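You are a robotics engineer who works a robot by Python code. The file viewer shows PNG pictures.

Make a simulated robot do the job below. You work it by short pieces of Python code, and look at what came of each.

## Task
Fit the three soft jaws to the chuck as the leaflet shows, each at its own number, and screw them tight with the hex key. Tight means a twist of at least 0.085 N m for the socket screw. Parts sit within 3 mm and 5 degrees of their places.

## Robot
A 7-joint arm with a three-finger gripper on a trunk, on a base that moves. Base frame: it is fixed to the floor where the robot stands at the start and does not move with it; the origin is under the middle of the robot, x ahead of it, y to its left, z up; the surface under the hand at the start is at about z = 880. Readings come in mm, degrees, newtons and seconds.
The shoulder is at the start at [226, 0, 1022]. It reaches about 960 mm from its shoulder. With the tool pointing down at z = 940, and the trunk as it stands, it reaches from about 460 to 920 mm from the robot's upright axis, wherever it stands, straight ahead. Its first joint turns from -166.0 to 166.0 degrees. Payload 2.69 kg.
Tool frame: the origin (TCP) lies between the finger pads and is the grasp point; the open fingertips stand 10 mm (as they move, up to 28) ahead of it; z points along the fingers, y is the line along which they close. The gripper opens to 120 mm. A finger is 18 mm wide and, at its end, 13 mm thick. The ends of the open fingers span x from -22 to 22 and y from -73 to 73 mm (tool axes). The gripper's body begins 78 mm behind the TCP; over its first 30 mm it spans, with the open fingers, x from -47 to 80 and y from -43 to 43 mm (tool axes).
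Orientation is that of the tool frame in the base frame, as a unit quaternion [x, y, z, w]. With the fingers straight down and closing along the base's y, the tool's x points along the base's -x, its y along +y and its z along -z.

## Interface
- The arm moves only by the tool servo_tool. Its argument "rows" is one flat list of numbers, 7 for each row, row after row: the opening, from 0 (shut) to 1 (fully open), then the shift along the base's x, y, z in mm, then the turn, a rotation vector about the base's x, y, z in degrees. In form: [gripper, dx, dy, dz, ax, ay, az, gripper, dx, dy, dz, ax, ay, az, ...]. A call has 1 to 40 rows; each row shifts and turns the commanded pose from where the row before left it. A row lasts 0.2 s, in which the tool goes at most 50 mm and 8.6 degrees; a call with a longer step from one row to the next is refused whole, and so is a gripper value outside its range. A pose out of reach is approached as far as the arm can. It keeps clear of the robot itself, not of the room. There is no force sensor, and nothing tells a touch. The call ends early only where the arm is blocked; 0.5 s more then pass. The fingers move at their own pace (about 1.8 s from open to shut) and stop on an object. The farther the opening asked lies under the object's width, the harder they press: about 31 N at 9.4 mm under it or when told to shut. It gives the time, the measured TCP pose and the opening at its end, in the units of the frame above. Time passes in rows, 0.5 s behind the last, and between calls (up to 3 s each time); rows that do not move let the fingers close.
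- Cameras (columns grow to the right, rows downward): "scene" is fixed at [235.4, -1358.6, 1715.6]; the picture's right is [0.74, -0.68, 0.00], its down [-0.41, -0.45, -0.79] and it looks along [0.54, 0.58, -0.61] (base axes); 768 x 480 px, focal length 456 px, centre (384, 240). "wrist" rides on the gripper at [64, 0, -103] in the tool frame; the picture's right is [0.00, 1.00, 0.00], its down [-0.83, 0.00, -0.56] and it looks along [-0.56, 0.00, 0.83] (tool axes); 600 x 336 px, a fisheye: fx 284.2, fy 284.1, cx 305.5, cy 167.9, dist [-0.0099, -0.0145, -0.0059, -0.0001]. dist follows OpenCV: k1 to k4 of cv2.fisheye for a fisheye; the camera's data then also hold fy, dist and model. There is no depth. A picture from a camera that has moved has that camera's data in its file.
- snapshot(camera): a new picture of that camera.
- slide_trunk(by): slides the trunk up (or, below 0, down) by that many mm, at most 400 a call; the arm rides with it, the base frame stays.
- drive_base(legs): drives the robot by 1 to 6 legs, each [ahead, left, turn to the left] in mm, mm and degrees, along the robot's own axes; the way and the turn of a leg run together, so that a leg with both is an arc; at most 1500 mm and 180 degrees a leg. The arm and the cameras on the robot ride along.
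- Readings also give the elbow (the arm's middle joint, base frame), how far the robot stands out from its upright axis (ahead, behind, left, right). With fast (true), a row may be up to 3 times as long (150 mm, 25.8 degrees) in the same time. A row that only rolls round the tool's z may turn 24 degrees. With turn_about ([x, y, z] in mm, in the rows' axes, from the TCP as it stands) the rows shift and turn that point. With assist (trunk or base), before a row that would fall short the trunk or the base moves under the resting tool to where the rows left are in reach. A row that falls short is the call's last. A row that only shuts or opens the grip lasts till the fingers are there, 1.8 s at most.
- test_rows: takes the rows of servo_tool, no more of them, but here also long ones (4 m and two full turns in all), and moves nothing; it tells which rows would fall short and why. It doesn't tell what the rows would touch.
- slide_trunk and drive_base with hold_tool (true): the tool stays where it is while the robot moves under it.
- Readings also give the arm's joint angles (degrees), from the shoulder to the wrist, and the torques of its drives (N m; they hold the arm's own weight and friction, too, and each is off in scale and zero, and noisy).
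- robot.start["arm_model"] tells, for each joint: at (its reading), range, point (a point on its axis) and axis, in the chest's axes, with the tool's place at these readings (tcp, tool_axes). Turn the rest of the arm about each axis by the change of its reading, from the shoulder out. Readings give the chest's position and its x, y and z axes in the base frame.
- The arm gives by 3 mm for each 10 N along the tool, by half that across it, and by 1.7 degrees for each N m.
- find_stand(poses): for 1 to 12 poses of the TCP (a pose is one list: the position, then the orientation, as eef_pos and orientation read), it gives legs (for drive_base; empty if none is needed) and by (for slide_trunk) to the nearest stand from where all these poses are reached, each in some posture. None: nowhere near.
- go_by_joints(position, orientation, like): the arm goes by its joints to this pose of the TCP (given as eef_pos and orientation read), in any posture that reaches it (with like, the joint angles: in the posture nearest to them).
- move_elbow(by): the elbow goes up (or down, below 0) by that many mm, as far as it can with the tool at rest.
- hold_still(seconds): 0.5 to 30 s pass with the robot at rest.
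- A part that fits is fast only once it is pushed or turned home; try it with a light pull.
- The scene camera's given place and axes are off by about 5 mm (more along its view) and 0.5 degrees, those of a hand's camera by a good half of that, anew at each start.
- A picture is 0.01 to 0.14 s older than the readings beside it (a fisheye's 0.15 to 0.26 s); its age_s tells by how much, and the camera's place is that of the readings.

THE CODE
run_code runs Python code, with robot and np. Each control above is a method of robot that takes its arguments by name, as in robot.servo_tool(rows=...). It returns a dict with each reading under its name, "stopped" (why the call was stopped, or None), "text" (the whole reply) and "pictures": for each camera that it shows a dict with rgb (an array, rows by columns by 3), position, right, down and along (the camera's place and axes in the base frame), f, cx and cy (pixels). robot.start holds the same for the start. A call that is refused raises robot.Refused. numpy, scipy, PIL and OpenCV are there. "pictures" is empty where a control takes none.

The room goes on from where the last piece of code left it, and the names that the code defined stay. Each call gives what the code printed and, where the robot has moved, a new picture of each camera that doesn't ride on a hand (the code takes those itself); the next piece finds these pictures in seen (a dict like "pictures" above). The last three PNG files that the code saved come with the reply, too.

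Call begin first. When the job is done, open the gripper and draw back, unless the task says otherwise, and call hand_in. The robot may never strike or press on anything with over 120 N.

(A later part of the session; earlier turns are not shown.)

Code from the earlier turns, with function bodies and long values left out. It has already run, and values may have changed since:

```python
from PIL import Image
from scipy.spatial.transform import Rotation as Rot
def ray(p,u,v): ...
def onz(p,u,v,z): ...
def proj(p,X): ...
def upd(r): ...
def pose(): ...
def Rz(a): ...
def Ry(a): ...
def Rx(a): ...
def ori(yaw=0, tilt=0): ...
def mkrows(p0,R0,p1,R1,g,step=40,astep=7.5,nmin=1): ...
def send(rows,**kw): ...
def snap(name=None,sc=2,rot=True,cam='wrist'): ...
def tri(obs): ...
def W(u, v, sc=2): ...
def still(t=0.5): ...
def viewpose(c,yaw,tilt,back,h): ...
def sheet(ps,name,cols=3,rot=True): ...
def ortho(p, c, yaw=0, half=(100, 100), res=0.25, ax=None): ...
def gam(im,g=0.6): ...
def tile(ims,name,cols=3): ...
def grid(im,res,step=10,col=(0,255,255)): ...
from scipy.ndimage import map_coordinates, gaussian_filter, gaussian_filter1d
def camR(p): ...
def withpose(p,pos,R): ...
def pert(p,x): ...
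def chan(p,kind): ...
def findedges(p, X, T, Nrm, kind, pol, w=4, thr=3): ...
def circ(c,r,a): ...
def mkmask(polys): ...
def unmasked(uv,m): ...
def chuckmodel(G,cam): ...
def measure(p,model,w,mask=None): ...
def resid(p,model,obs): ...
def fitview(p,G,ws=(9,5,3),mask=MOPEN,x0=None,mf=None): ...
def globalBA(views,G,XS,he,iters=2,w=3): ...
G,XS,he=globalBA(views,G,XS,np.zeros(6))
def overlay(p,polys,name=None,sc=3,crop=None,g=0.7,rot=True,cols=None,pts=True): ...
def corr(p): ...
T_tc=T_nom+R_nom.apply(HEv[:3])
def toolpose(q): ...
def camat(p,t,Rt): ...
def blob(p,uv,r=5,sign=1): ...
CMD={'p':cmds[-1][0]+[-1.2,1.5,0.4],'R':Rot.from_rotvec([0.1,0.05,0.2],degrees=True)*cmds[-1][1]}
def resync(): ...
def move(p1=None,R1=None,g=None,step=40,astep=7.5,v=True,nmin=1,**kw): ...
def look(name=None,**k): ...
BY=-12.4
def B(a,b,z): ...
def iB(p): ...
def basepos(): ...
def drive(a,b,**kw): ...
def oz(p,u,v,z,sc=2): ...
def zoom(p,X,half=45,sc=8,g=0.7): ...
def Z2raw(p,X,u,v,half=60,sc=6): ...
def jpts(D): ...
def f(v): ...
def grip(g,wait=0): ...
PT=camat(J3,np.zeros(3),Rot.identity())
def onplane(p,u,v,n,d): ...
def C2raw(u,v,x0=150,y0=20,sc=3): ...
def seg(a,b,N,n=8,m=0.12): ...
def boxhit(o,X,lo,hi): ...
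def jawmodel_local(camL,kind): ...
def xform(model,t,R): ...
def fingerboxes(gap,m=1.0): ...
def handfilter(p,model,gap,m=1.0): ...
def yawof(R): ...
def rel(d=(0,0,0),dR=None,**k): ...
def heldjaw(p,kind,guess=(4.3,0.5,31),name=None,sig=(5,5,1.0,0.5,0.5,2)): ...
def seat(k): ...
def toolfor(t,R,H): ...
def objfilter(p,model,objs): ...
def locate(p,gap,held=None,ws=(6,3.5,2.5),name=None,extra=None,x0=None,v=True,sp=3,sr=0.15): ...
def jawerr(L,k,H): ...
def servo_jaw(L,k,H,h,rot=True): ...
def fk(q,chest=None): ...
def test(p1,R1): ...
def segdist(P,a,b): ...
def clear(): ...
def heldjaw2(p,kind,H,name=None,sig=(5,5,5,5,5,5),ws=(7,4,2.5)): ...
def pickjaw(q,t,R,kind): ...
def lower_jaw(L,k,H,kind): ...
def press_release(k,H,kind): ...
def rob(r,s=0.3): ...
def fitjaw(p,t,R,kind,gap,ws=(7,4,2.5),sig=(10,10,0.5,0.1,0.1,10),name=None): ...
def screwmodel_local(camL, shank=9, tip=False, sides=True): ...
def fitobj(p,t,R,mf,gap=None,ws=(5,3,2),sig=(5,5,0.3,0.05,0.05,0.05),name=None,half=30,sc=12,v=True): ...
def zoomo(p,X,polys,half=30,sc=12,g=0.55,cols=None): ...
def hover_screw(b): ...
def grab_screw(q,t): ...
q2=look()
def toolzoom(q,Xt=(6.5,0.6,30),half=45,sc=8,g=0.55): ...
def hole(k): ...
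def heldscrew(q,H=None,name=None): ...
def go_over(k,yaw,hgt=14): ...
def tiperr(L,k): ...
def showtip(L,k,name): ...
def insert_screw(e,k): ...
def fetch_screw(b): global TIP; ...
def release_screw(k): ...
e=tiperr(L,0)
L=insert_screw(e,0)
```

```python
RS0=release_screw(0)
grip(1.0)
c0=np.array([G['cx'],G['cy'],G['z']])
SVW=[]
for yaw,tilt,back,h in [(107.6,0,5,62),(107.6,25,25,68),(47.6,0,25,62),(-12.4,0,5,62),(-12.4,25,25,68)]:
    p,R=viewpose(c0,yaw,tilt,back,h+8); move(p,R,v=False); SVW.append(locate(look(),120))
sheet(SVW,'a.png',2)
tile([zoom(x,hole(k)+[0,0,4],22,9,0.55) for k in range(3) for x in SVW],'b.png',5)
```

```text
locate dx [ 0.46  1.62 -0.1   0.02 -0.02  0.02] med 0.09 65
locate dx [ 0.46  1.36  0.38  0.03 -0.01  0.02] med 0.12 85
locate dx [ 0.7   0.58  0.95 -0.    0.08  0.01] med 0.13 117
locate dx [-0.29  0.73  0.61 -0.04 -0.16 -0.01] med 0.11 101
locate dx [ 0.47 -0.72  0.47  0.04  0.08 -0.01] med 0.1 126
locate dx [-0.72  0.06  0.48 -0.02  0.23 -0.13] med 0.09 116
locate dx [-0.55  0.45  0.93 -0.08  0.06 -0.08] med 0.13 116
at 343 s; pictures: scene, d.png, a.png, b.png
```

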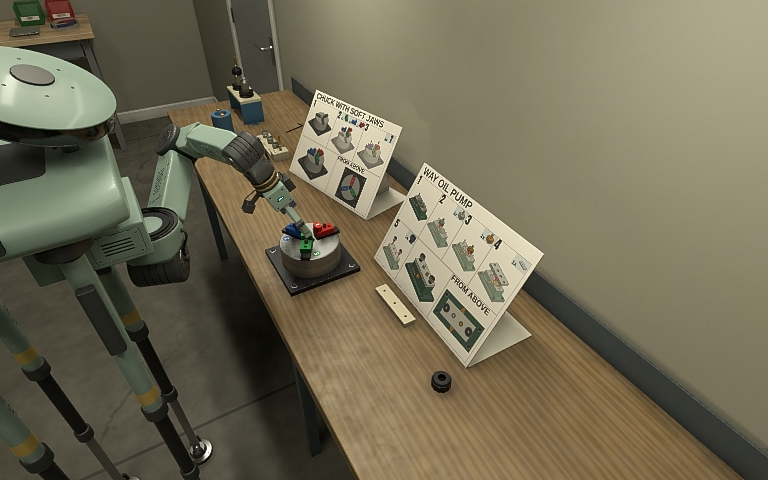

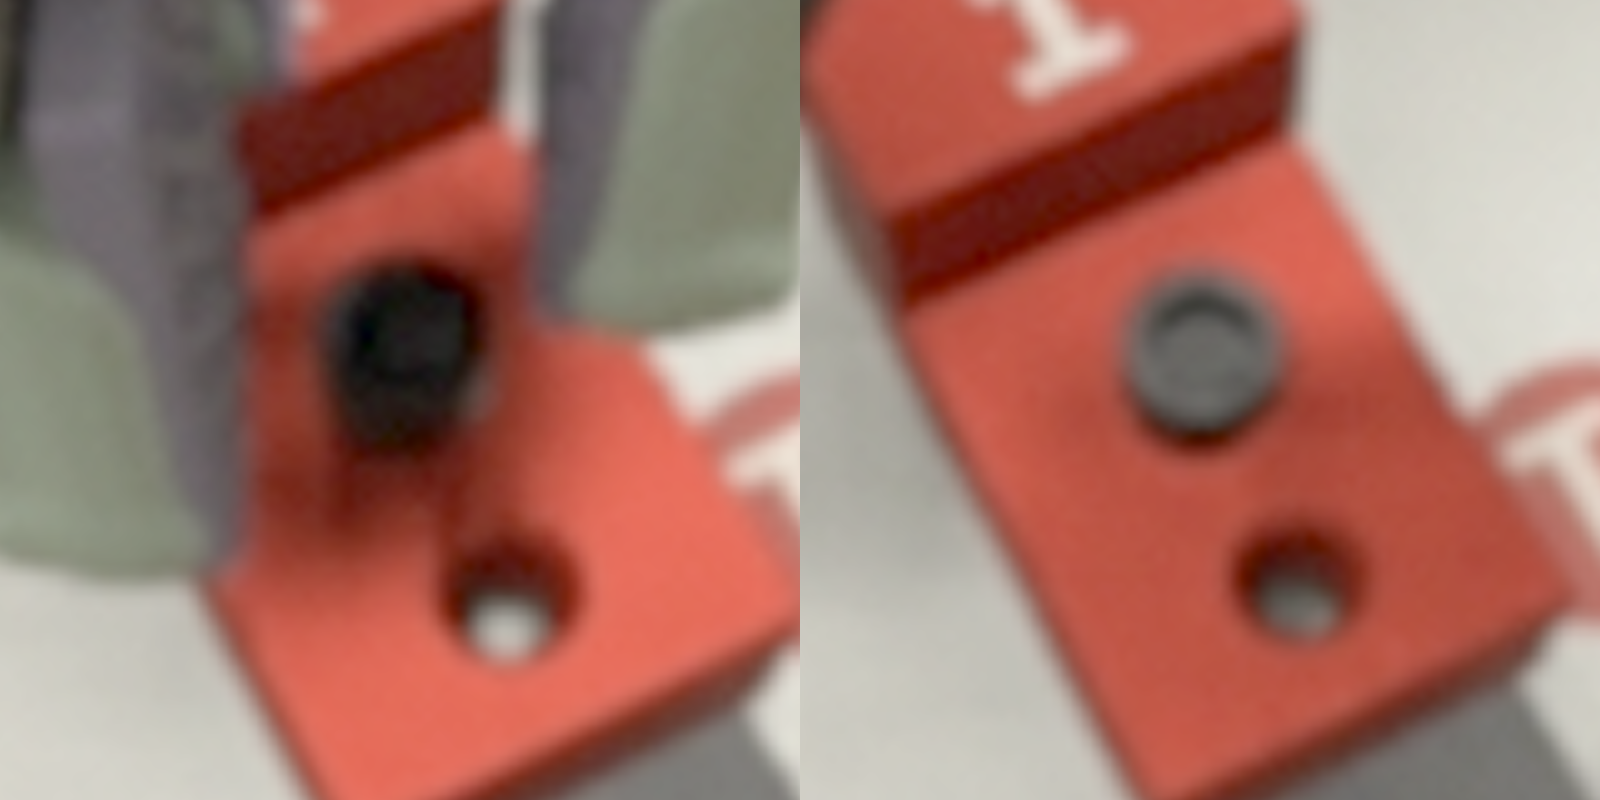

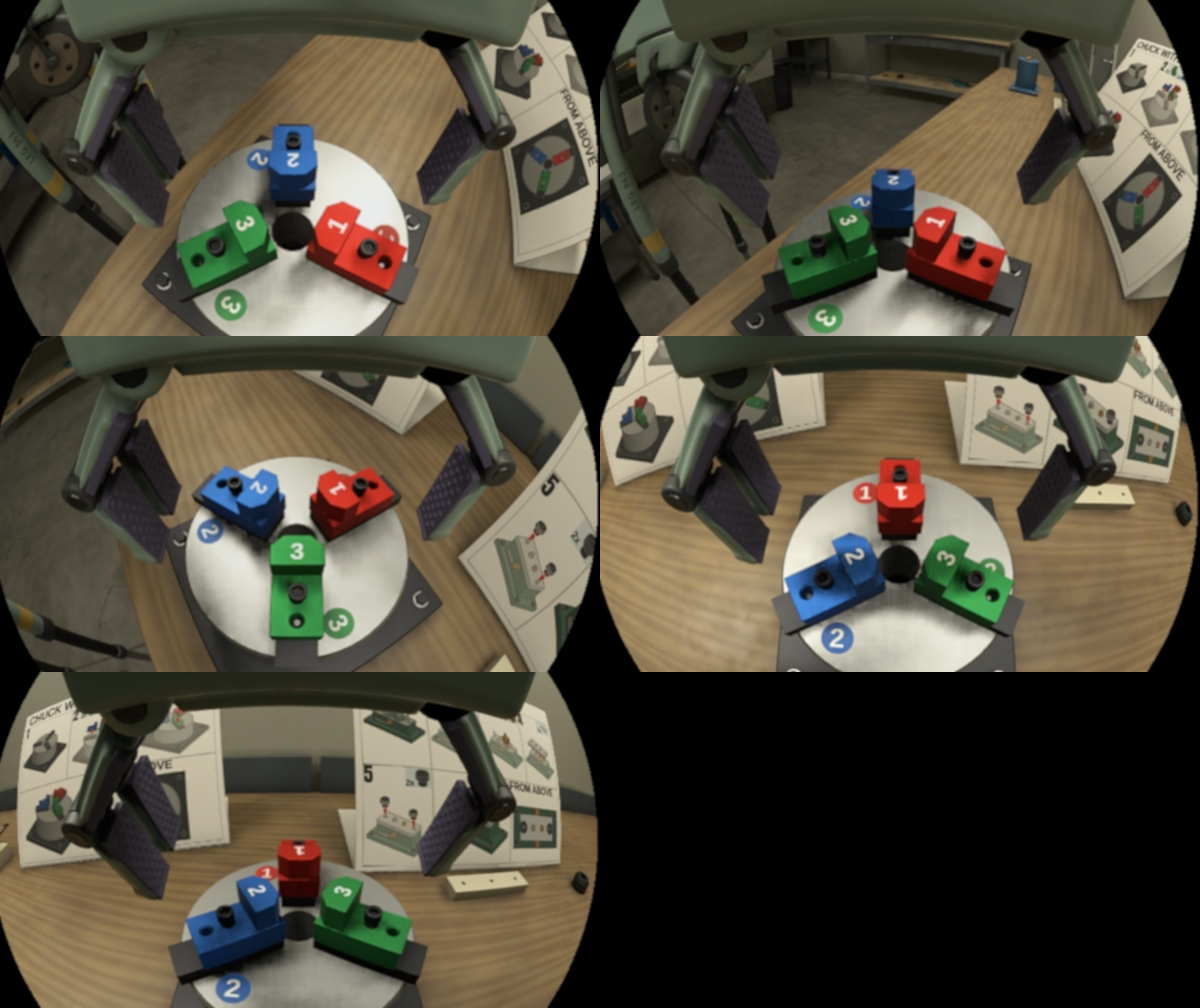

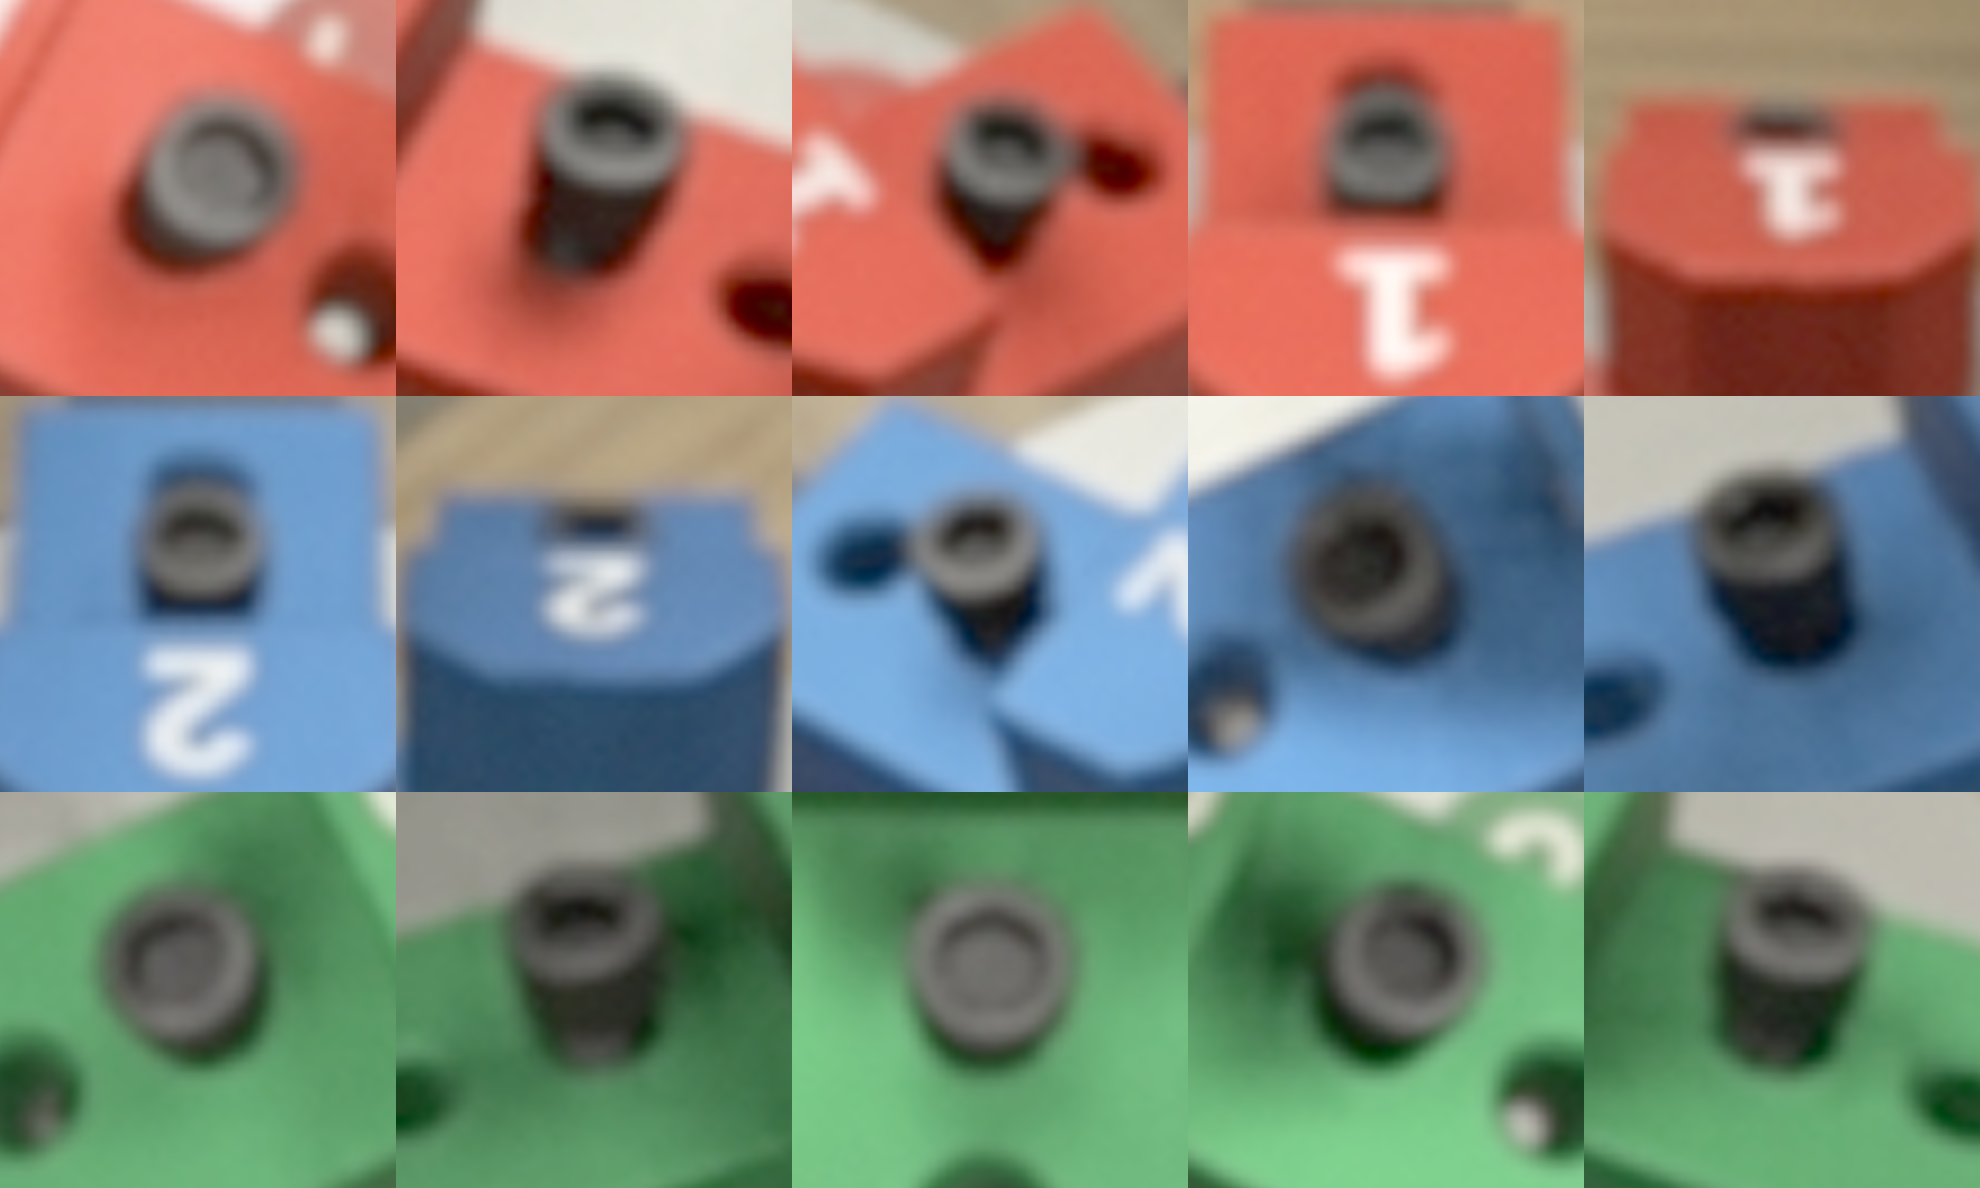

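```python
tops={0:[(0,(220,172)),(1,(217,133)),(2,(213,152)),(3,(200,150))],1:[(0,(203,146)),(2,(185,147)),(3,(179,168)),(4,(185,132))],2:[(0,(178,168)),(1,(190,130)),(2,(198,170)),(3,(218,165)),(4,(213,133))]}
for k in range(3):
    X,r=tri([(SVW[i],*Z2raw(SVW[i],hole(k)+[0,0,4],*a,22,9)) for i,a in tops[k]]); print(k,seat(k)[1].inv().apply(X-hole(k)),r)
move(B(800,-300,1110),ori(BY+20)); drive(310,400)
move(B(1060,470,1090),ori(BY+20)); grip(70/120)
move(B(1105,498,960),ori(BY+20)); clear(); K1=look('a.png')
```

```text
0 [-0.06  0.02  9.51] [0.25 0.44 0.12 0.15]
1 [0.   0.11 9.72] [0.44 0.15 0.42 0.23]
2 [ 0.24 -0.01  9.64] [0.21 0.54 0.39 0.14 0.21]
at [ 718.5 -462.1 1110.5] err [1.58 2.69 0.5 ] aerr [ 0.12 -0.11  0.2 ] gap 119.9 q [-70.0, 114.1, 50.2, 113.2, 49.3, 112.2, 100.6] t 343.9
base (array([312.1 , 397.59]), -11.7) stopped None tool [ 853.44  431.53 1110.  ] elbow [ 665.36  700.21 1188.3 ] 349.8
at [1135.2  232.4 1090.6] err [-1.    0.98  0.6 ] aerr [0.22 0.13 0.08] gap 119.9 q [-48.2, 112.9, 70.2, 76.1, 70.8, 113.5, 125.0] t 351.5
at [1183.7  250.4  958.7] err [-2.46  1.3  -1.3 ] aerr [ 0.12 -0.11 -0.03] gap 69.5 q [-49.1, 105.4, 82.2, 78.2, 76.5, 100.6, 129.6] t 353.8
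elbow [ 782.61  645.78 1120.39] wrist [1103.96  497.06 1194.34] dist upper/fore/hand [501, 468, 302, 299]
at 354 s; pictures: scene, a.png
```

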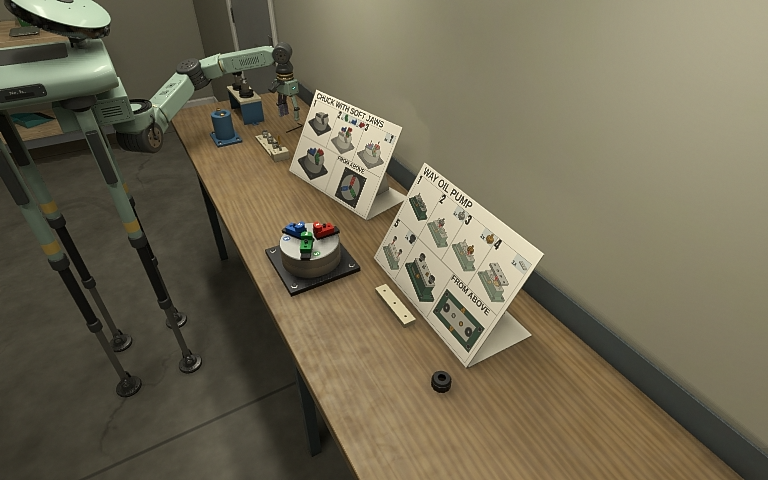

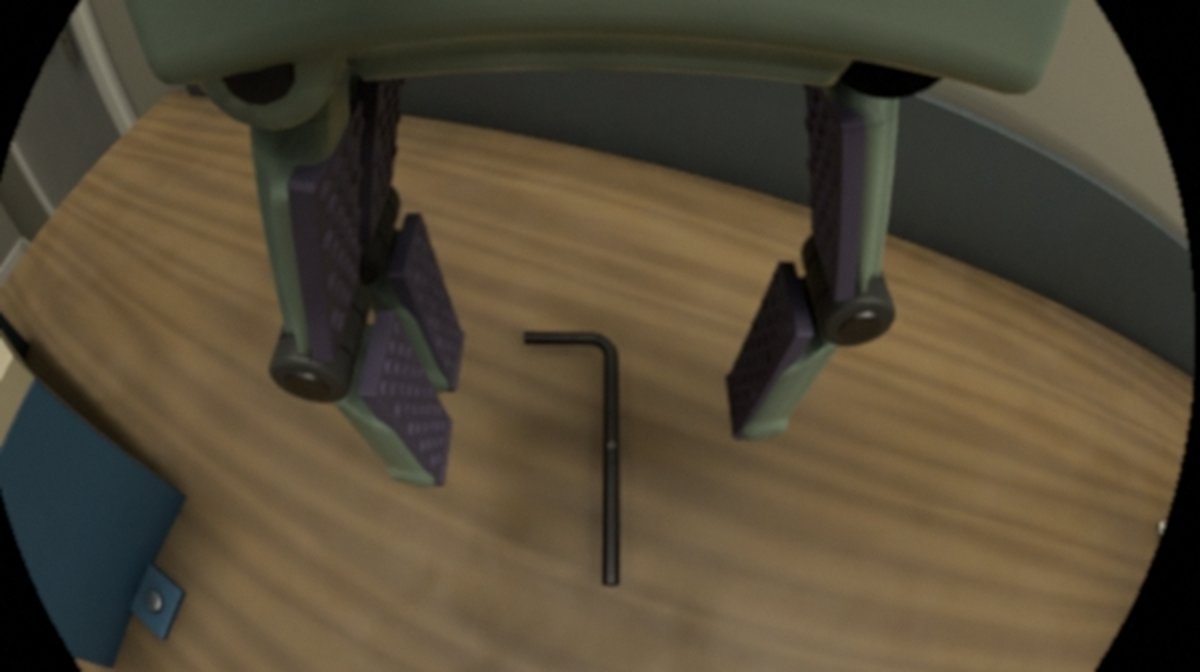

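```python
kt=oz(K1,611,584,882); kc=oz(K1,611,338,882); ks=oz(K1,524,338,882); d=kc-kt; kyaw=np.degrees(np.arctan2(d[1],d[0]))
print(iB(kt),iB(kc),iB(ks),np.linalg.norm(d),np.linalg.norm(ks-kc),kyaw-BY)
km=(kt+kc)/2; grip(1.0)
move(km+Rz(kyaw+90).apply([5,0,45]),ori(kyaw+90)); K2=look()
move(km+Rz(kyaw+180).apply([0,0,45]),ori(kyaw+180)); K3=look(); clear()
tile([grid(gam(ortho(q,km,kyaw,half=(35,55),res=0.11),0.55),0.11,5) for q in (K1,K2,K3)],'a.png',3)
```

```text
[1070.43  480.34  882.  ] [1157.88  511.06  882.  ] [1146.25  542.36  882.  ] 92.68543208759252 33.38944817122967 19.354018573869126
at [1194.4  250.3  926.1] err [ 0.39  0.45 -0.9 ] aerr [ 0.24  0.1  -0.06] gap 120.0 q [-48.9, 107.6, 89.9, 78.1, 72.9, 93.8, 41.9] t 358.3
at [1193.9  246.2  926.4] err [-0.71  1.31 -0.6 ] aerr [-0.12  0.11  0.27] gap 120.0 q [-48.1, 111.1, 95.1, 77.7, 68.1, 89.9, -47.3] t 361.5
elbow [ 781.68  634.74 1148.71] wrist [1116.04  497.18 1160.21] dist upper/fore/hand [502, 461, 299, 299]
at 362 s; pictures: scene, a.png
```

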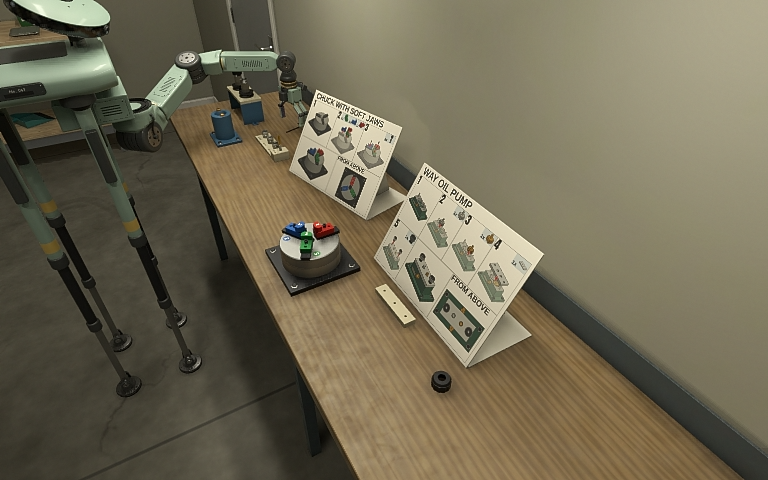

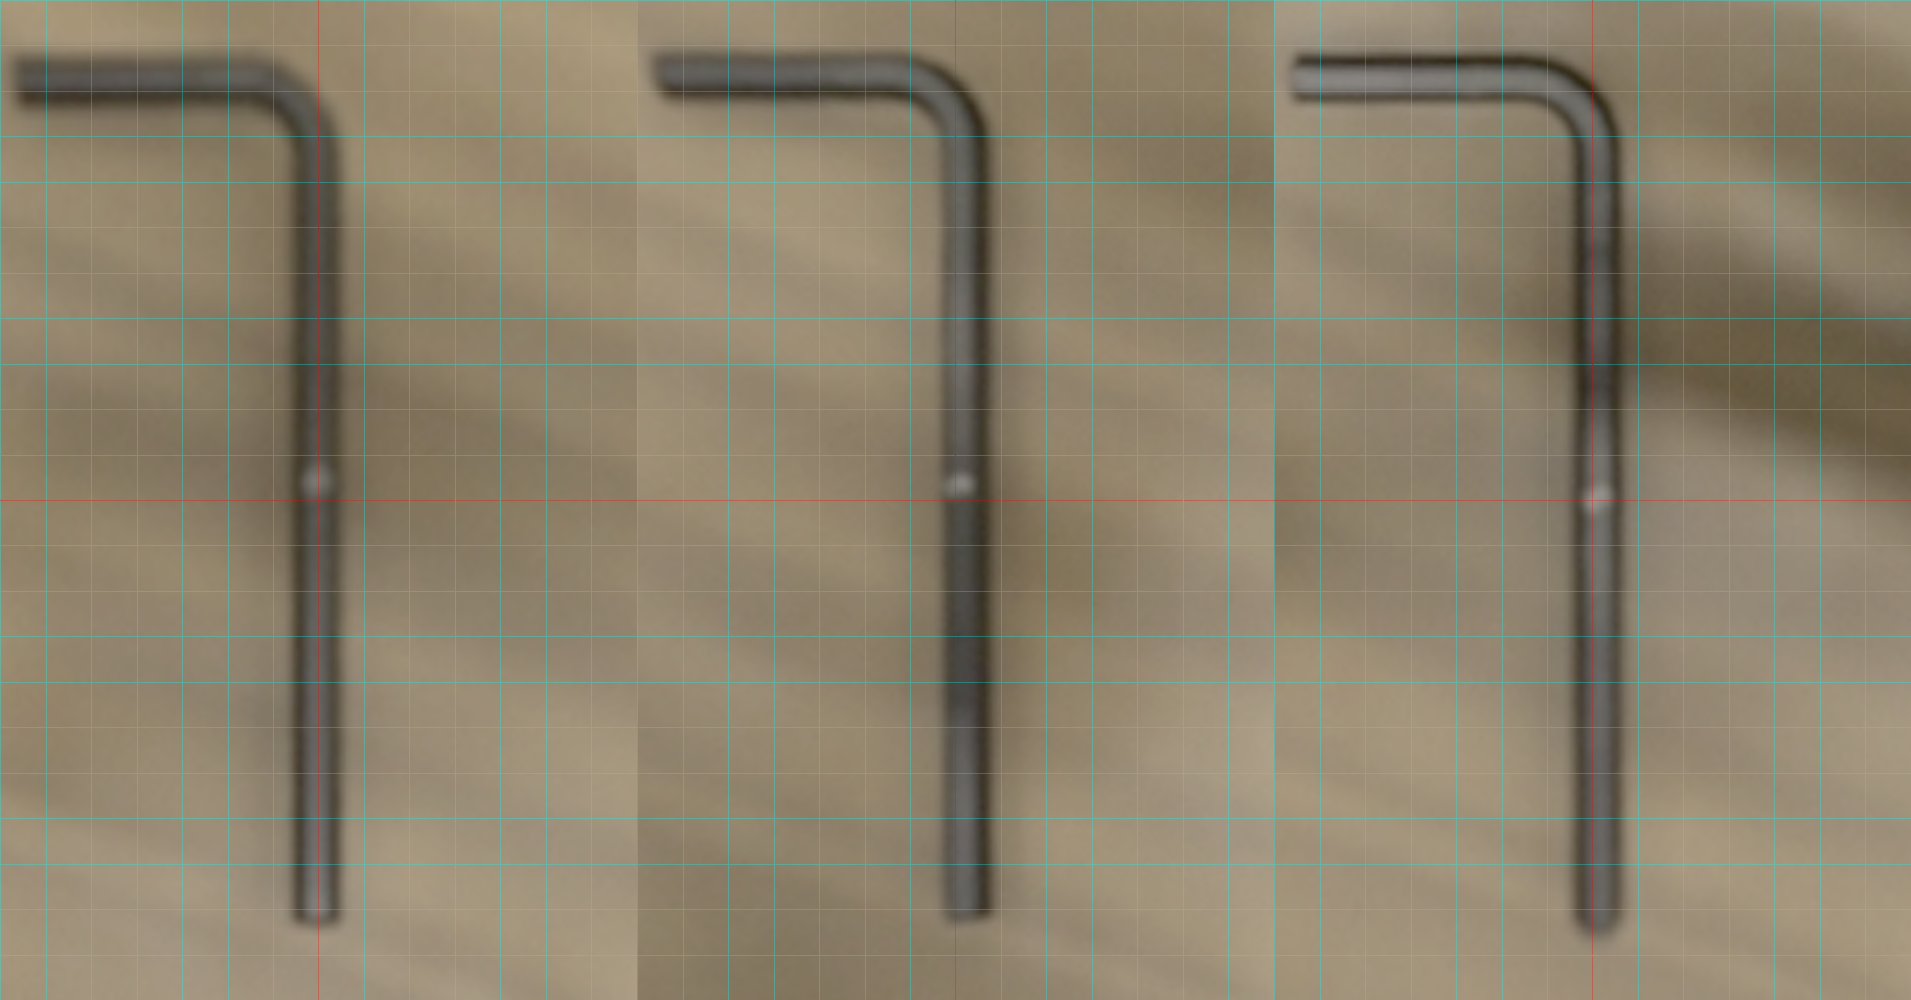

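```python
def width(q,c,yaw,L=10):
    im=ortho(q,c,yaw,half=(8,L),res=0.05).astype(float).mean(2).mean(0); x=np.arange(-8,8,0.05)
    g=gaussian_filter1d(im,2,order=1); i=g[:160].argmin(); j=160+g[160:].argmax(); return round(x[i],2),round(x[j],2),round(x[j]-x[i],2)
for q in (K1,K2,K3):
    print([width(q,km+Rz(kyaw).apply([s,0,0]),kyaw) for s in (-30,-10,25)],width(q,kc+Rz(kyaw).apply([0,20,0]),kyaw+90,8))
# strip hole from the picture taken while lifting the first screw
hs=B(948.0,-554.3,896)
im=ortho(q2,hs,BY,half=(8,8),res=0.02); Image.fromarray(grid(gam(im,0.6),0.02,1)).save('a.png')
```

```text
[(np.float64(-2.8), np.float64(2.35), np.float64(5.15)), (np.float64(-2.95), np.float64(2.35), np.float64(5.3)), (np.float64(-3.15), np.float64(2.6), np.float64(5.75))] (np.float64(-3.25), np.float64(3.1), np.float64(6.35))
[(np.float64(-1.45), np.float64(3.95), np.float64(5.4)), (np.float64(-1.6), np.float64(3.8), np.float64(5.4)), (np.float64(-1.6), np.float64(3.85), np.float64(5.45))] (np.float64(-2.3), np.float64(3.0), np.float64(5.3))
[(np.float64(-1.95), np.float64(3.45), np.float64(5.4)), (np.float64(-2.05), np.float64(3.25), np.float64(5.3)), (np.float64(-2.2), np.float64(3.35), np.float64(5.55))] (np.float64(-2.6), np.float64(2.7), np.float64(5.3))
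at 362 s; pictures: a.png
```

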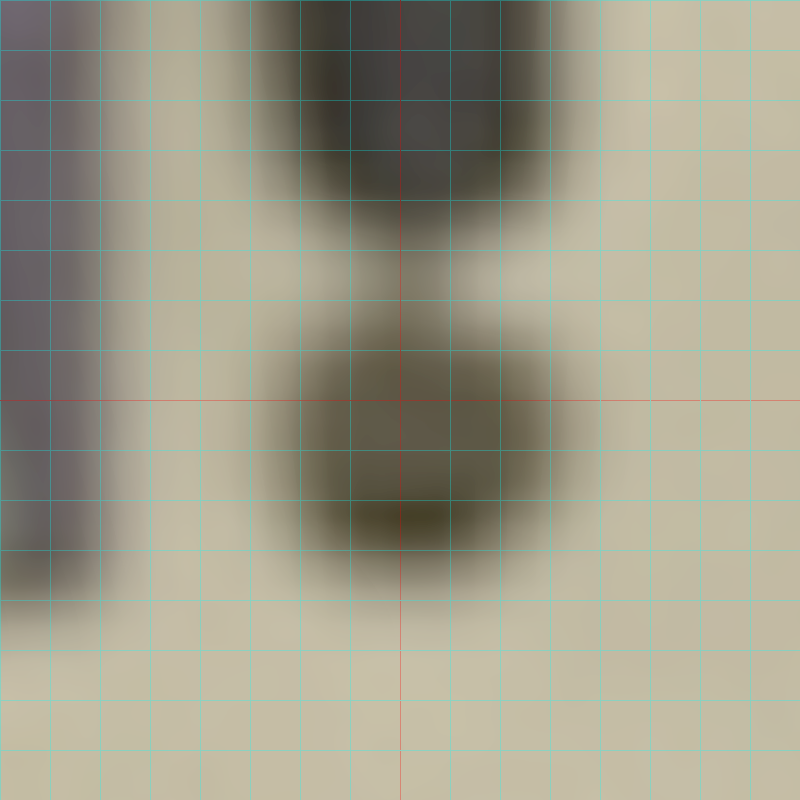

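```python
KEY0=dict(tip=kt.copy(),corner=kc.copy(),short=ks.copy(),yaw=kyaw)
KL=92.6; KS=33.0; KR=2.7
def keymodel_local(camL,zs=None,short=True):
    # origin: corner of the centre lines; long leg along -z, short leg along +x
    out=[]; c=np.array(camL,float)
    n=np.cross([0,0,1.],c); n/=np.linalg.norm(n); a,b=zs or (-10,-KL+2)
    for s in (1,-1): out.append((*seg(s*KR*n+[0,0,a],s*KR*n+[0,0,b],s*n,24,0),'g',1,'e'))
    if short:
        n=np.cross([1.,0,0],c); n/=np.linalg.norm(n)
        for s in (1,-1): out.append((*seg(s*KR*n+[10,0,0],s*KR*n+[KS-2,0,0],s*n,10,0),'g',1,'e'))
    return out
def Rkey(yaw):
    z=Rz(yaw).apply([1,0,0]); x=Rz(yaw).apply([0,1,0]); return Rot.from_matrix(np.stack([x,np.cross(z,x),z],1))
kc[2]=882.2
for q in (K1,K2,K3):
    t,R=fitobj(q,kc,Rkey(kyaw),keymodel_local,sig=(5,5,0.1,0.02,0.02,5)); print(iB(t),np.degrees(np.arctan2(*R.apply([0,0,1])[1::-1]))-BY)
kc=t; Rk=R; kyaw=np.degrees(np.arctan2(*R.apply([0,0,1])[1::-1])); KEY0.update(corner=kc.copy(),yaw=kyaw)
grip(18/120)
Rp=ori(kyaw+180); tp=kc-Rp.apply([31,0.6,0]); tp[2]=914
rel(tp-K3['tool'][0],Rp*K3['tool'][1].inv(),step=10); K4=look()
t,R=fitobj(K4,kc,Rk,keymodel_local,gap=18,sig=(5,5,0.1,0.02,0.02,5),name='a.png',half=100,sc=5); tt,Rt=K4['tool']; print(Rt.inv().apply(t-tt),Rt.inv().apply(R.apply([0,0,1])),tt,K4['tq'])
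```

```text
fit dx [-0.43  0.2   0.   -0.    0.    0.04] med 0.22 mean -0.11 68
[1157.42  511.16  882.2 ] 19.393051500538178
fit dx [ 0.44 -1.08 -0.01  0.   -0.    0.17] med 0.1 mean 0.11 68
[1158.54  510.1   882.19] 19.520572251642676
fit dx [ 0.16 -0.52  0.01  0.    0.    0.04] med 0.23 mean -0.24 68
[1158.15  510.58  882.21] 19.39556572606998
at [1211.2  246.3  914.5] err [0.92 2.02 0.02] aerr [0.12 0.29 0.28] gap 17.6 q [-46.0, 109.8, 96.5, 74.5, 69.5, 89.4, -45.7] t 364.6
fit dx [ 0.68 -0.63  0.01  0.    0.    0.06] med 0.17 mean -0.06 61
[31.3   1.12 31.68] [1. 0. 0.] [1210.22  246.45  913.85] [0.66, 22.21, -8.25, -1.21, -0.05, -0.06, 0.1]
at 365 s; pictures: scene, a.png
```

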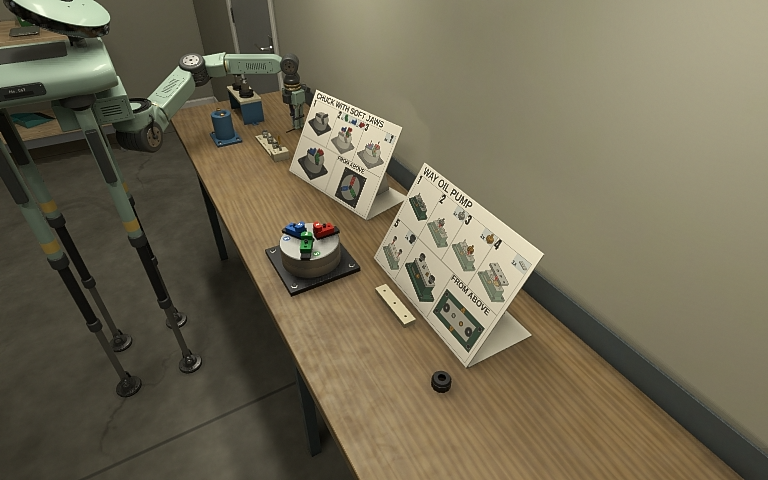

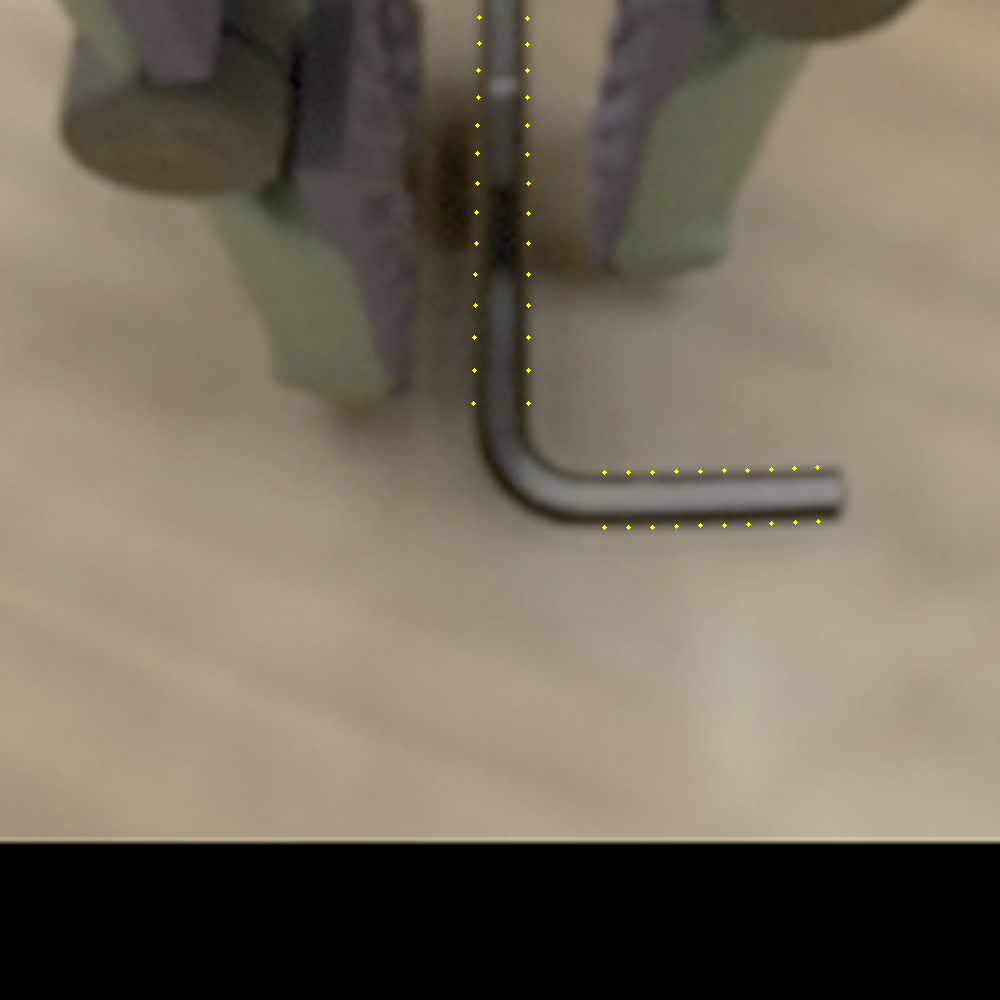

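```python
grip(13/120)
rel(Rt.apply([0,0.5,0])+[0,0,-3],v=False)
base=None
for i in range(8):
    r=rel([0,0,-1],v=False); tq=np.array(r['joint torques'])
    if base is None: base=tq
    print(round(CMD['p'][2],1),r['eef_pos'][2],tq-base)
    if (tq-base)[1]<-0.9 and (tq-base)[2]>0.5: break
K5=look(); Image.fromarray(toolzoom(K5,(0,0,24),100,5)).save('a.png')
```

```text
910.5 909.5 [0. 0. 0. 0. 0. 0. 0.]
909.5 908.4 [-0.3  -0.1  -0.06  0.49  0.   -0.02 -0.01]
908.5 908.2 [-0.16 -0.55  0.11  0.14 -0.07  0.17  0.03]
907.5 908.2 [-0.5  -1.36  0.5   0.85  0.12  0.   -0.03]
906.5 908.1 [-0.38 -2.54  1.38  1.09  0.07  0.04  0.  ]
at 369 s; pictures: scene, a.png
```

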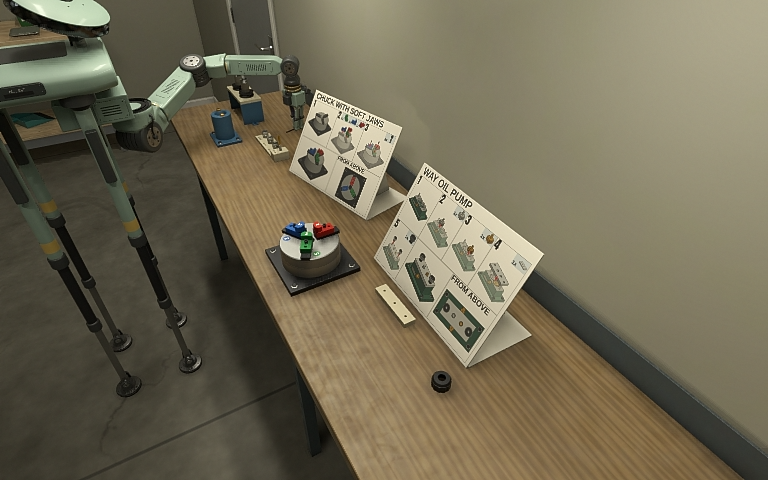

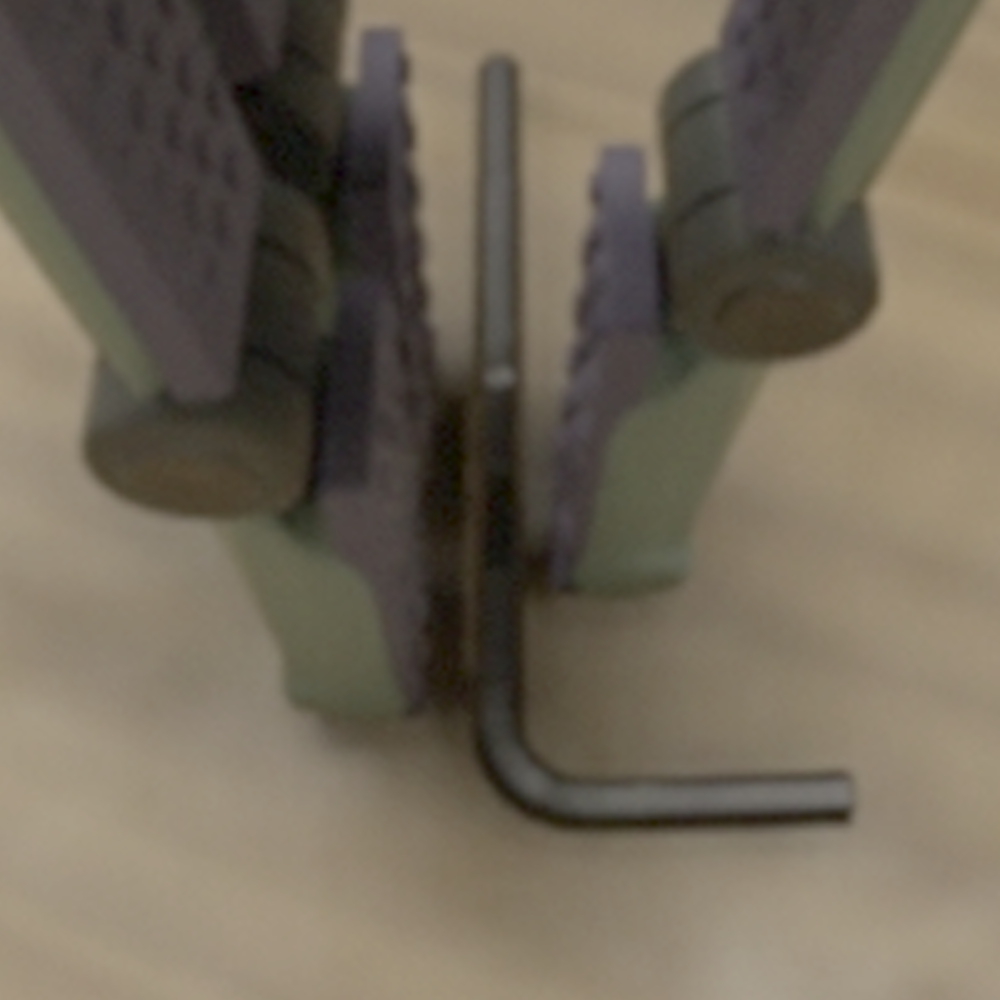

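```python
rel([0,0,1.2],v=False); K5=look()
r=grip(0,2); print(r['finger_gap'],r['joint torques']); K6=look()
rel([0,0,14],step=2.5,v=False); K7=look(); print(K7['gap'])
tile([toolzoom(x,(0,0,24),100,3) for x in (K5,K6,K7)],'a.png',3)
```

```text
6.5 [0.42, 21.77, -7.71, -1.42, 0.07, -0.06, 0.07]
6.5
at 374 s; pictures: scene, a.png
```

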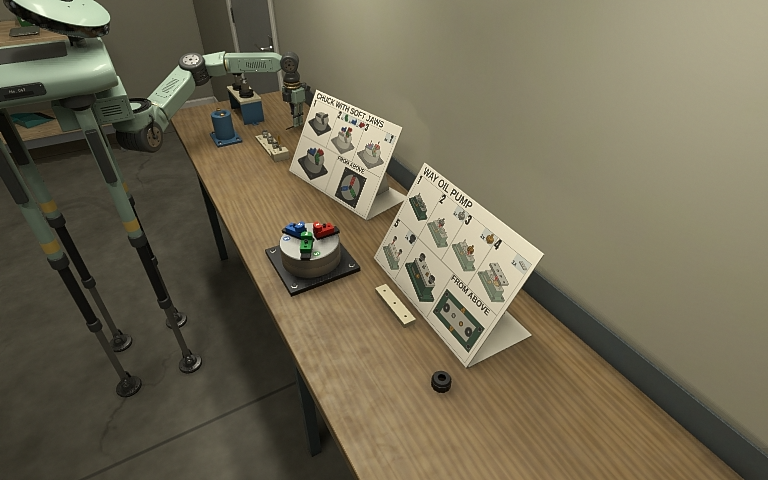

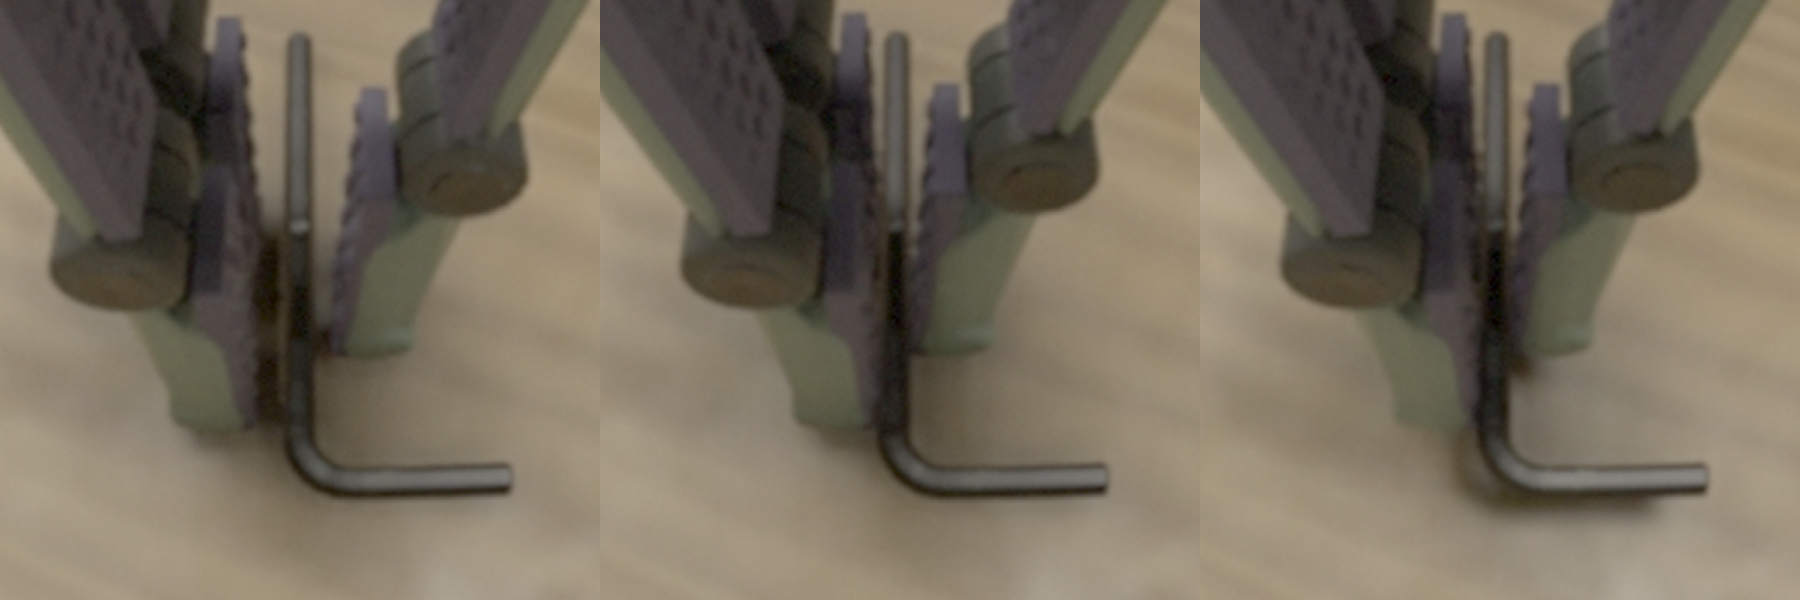

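```python
def keymodel2(camL):
    out=keymodel_local(camL,zs=(-55,-KL+3)); c=np.array(camL,float)
    u=c.copy(); u[2]=0; u/=np.linalg.norm(u); n=np.cross([0,0,1.],u)
    side=1 if c[2]>-KL else -1
    e=np.array([0,0,-KL])+side*2.4*u
    out.append((*seg(e-1.0*n,e+1.0*n,[0,0,-1],6,0),'g',1,'e'))
    return out
def heldkey(q,H,sig=(2,2,2,1,1,1),name=None,mf=keymodel2,ws=(3,2,2),half=110,sc=4,at=(0,0,24)):
    tt,Rt=q['tool']; qq=dict(PT)
    for k in list(qq): 
        if k.startswith('_ch'): del qq[k]
    qq['rgb']=q['rgb']
    t,R=fitobj(qq,H[0],H[1],mf,ws=ws,sig=sig)
    tip=t+R.apply([0,0,-KL]); print('corner',t,'axis',R.apply([0,0,1]).round(4)*100,'short',R.apply([1,0,0])*100,'tip',tip)
    if name: Image.fromarray(zoomo(qq,np.array(at,float),[m[0] for m in xform(mf(R.inv().apply(T_tc-t)),t,R)],half,sc)).save(name)
    return t,R,tip
Rl0=Rot.from_matrix(np.stack([[0,-1,0],np.cross([1,0,0],[0,-1,0]),[1,0,0]],1))
for x in (K5,K6,K7): HK=heldkey(x,(np.array([31.3,0.6,25.3]),Rl0),sig=(2,2,3,2,0.1,2),name='a.png')
print([x['tool'][0][2] for x in (K5,K6)])
rel([0,0,170]); move(B(860,420,1110),ori(BY+150))
drive(190,-220)
```

```text
fit dx [-0.22 -0.26  0.06  0.01  0.01  0.07] med 0.18 mean -0.14 74
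corner [31.08  0.34 25.36] axis [100.     0.12  -0.02] short [   0.12 -100.     -0.02] tip [-61.52   0.23  25.37]
fit dx [-0.28  0.34 -0.19 -0.36  0.    0.23] med 0.08 mean -0.02 68
corner [31.02  0.94 25.11] axis [100.     0.4   -0.01] short [   0.4  -100.      0.63] tip [-61.58   0.57  25.11]
fit dx [-0.24  0.3  -0.15 -0.07  0.01  0.18] med 0.08 mean -0.06 64
corner [31.06  0.9  25.15] axis [100.     0.31  -0.01] short [   0.31 -100.      0.13] tip [-61.54   0.61  25.16]
[np.float64(908.0351390065019), np.float64(906.6378707432597)]
at [1210.4  244.4 1091.1] err [ 0.06  0.62 -0.58] aerr [0.01 0.17 0.28] gap 0.0 q [-38.3, 120.8, 91.3, 53.6, 63.9, 106.8, -37.2] t 375.2
at [ 930.1  226.6 1107.9] err [-0.03  1.07 -2.1 ] aerr [ 0.07 -0.15  0.09] gap 0.0 q [-70.8, 117.8, 52.8, 112.4, 48.1, 108.5, -27.4] t 377.3
base (array([ 188.86, -216.8 ]), -11.4) stopped None tool [ 743.73 -192.69 1108.3 ] elbow [ 537.37   72.48 1206.8 ] 382.5
at 383 s; pictures: scene, a.png
```

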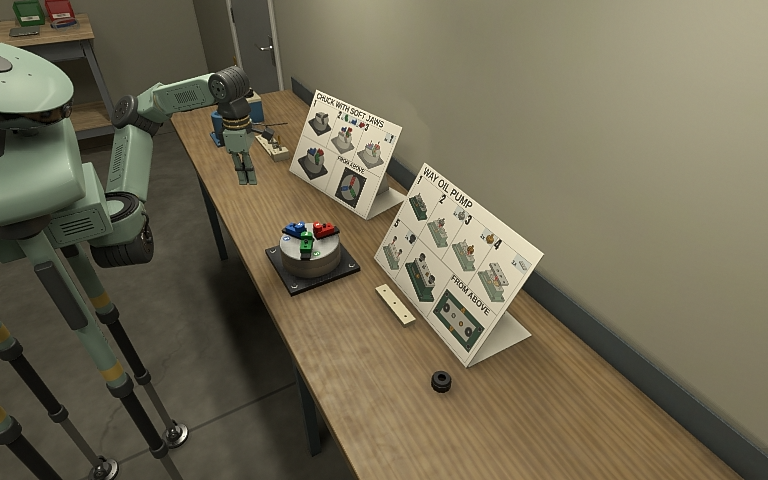

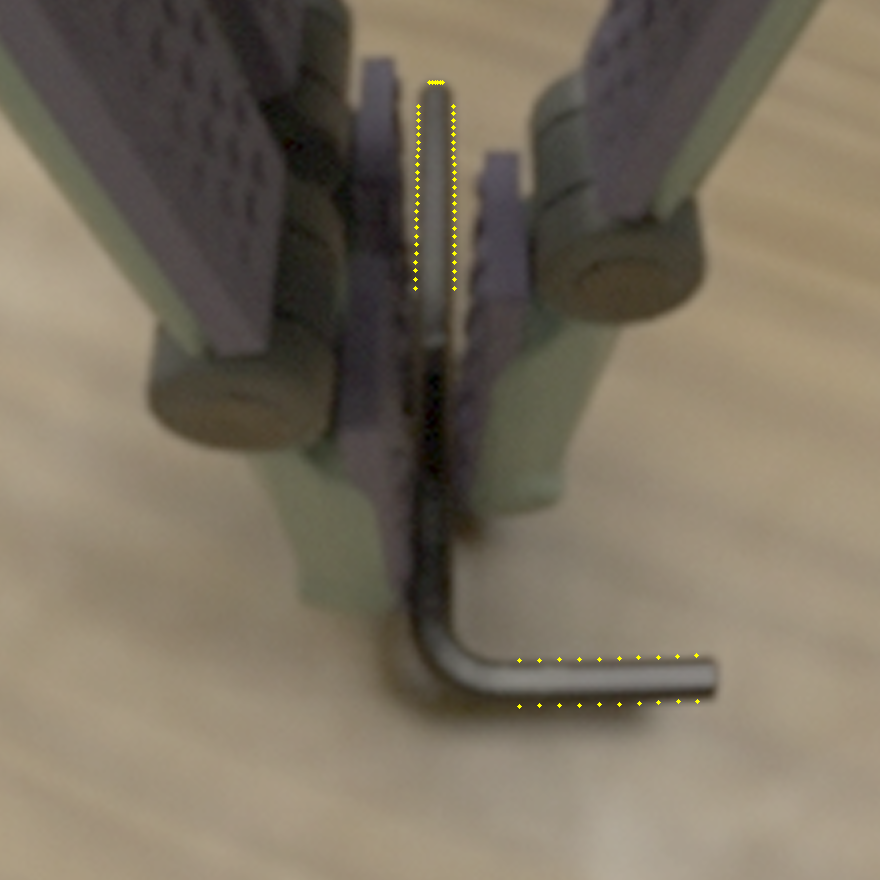

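```python
drive(310,400); grip(1.0)
move(B(1060,470,1090),ori(BY+60)); clear(); K8=look('a.png')
```

```text
base (array([307.04, 389.42]), -11.3) stopped None tool [ 861.48  415.48 1107.5 ] elbow [ 659.27  683.21 1205.8 ] 387.7
at [1136.9  232.  1091.8] err [0.7  0.58 1.8 ] aerr [ 0.    0.   -0.31] gap 120.0 q [-48.9, 113.3, 70.6, 76.0, 70.3, 113.1, 86.3] t 392.8
elbow [ 770.23  625.69 1174.62] wrist [1059.7   470.93 1326.6 ] dist upper/fore/hand [502, 470, 326, 278]
at 393 s; pictures: scene, a.png
```

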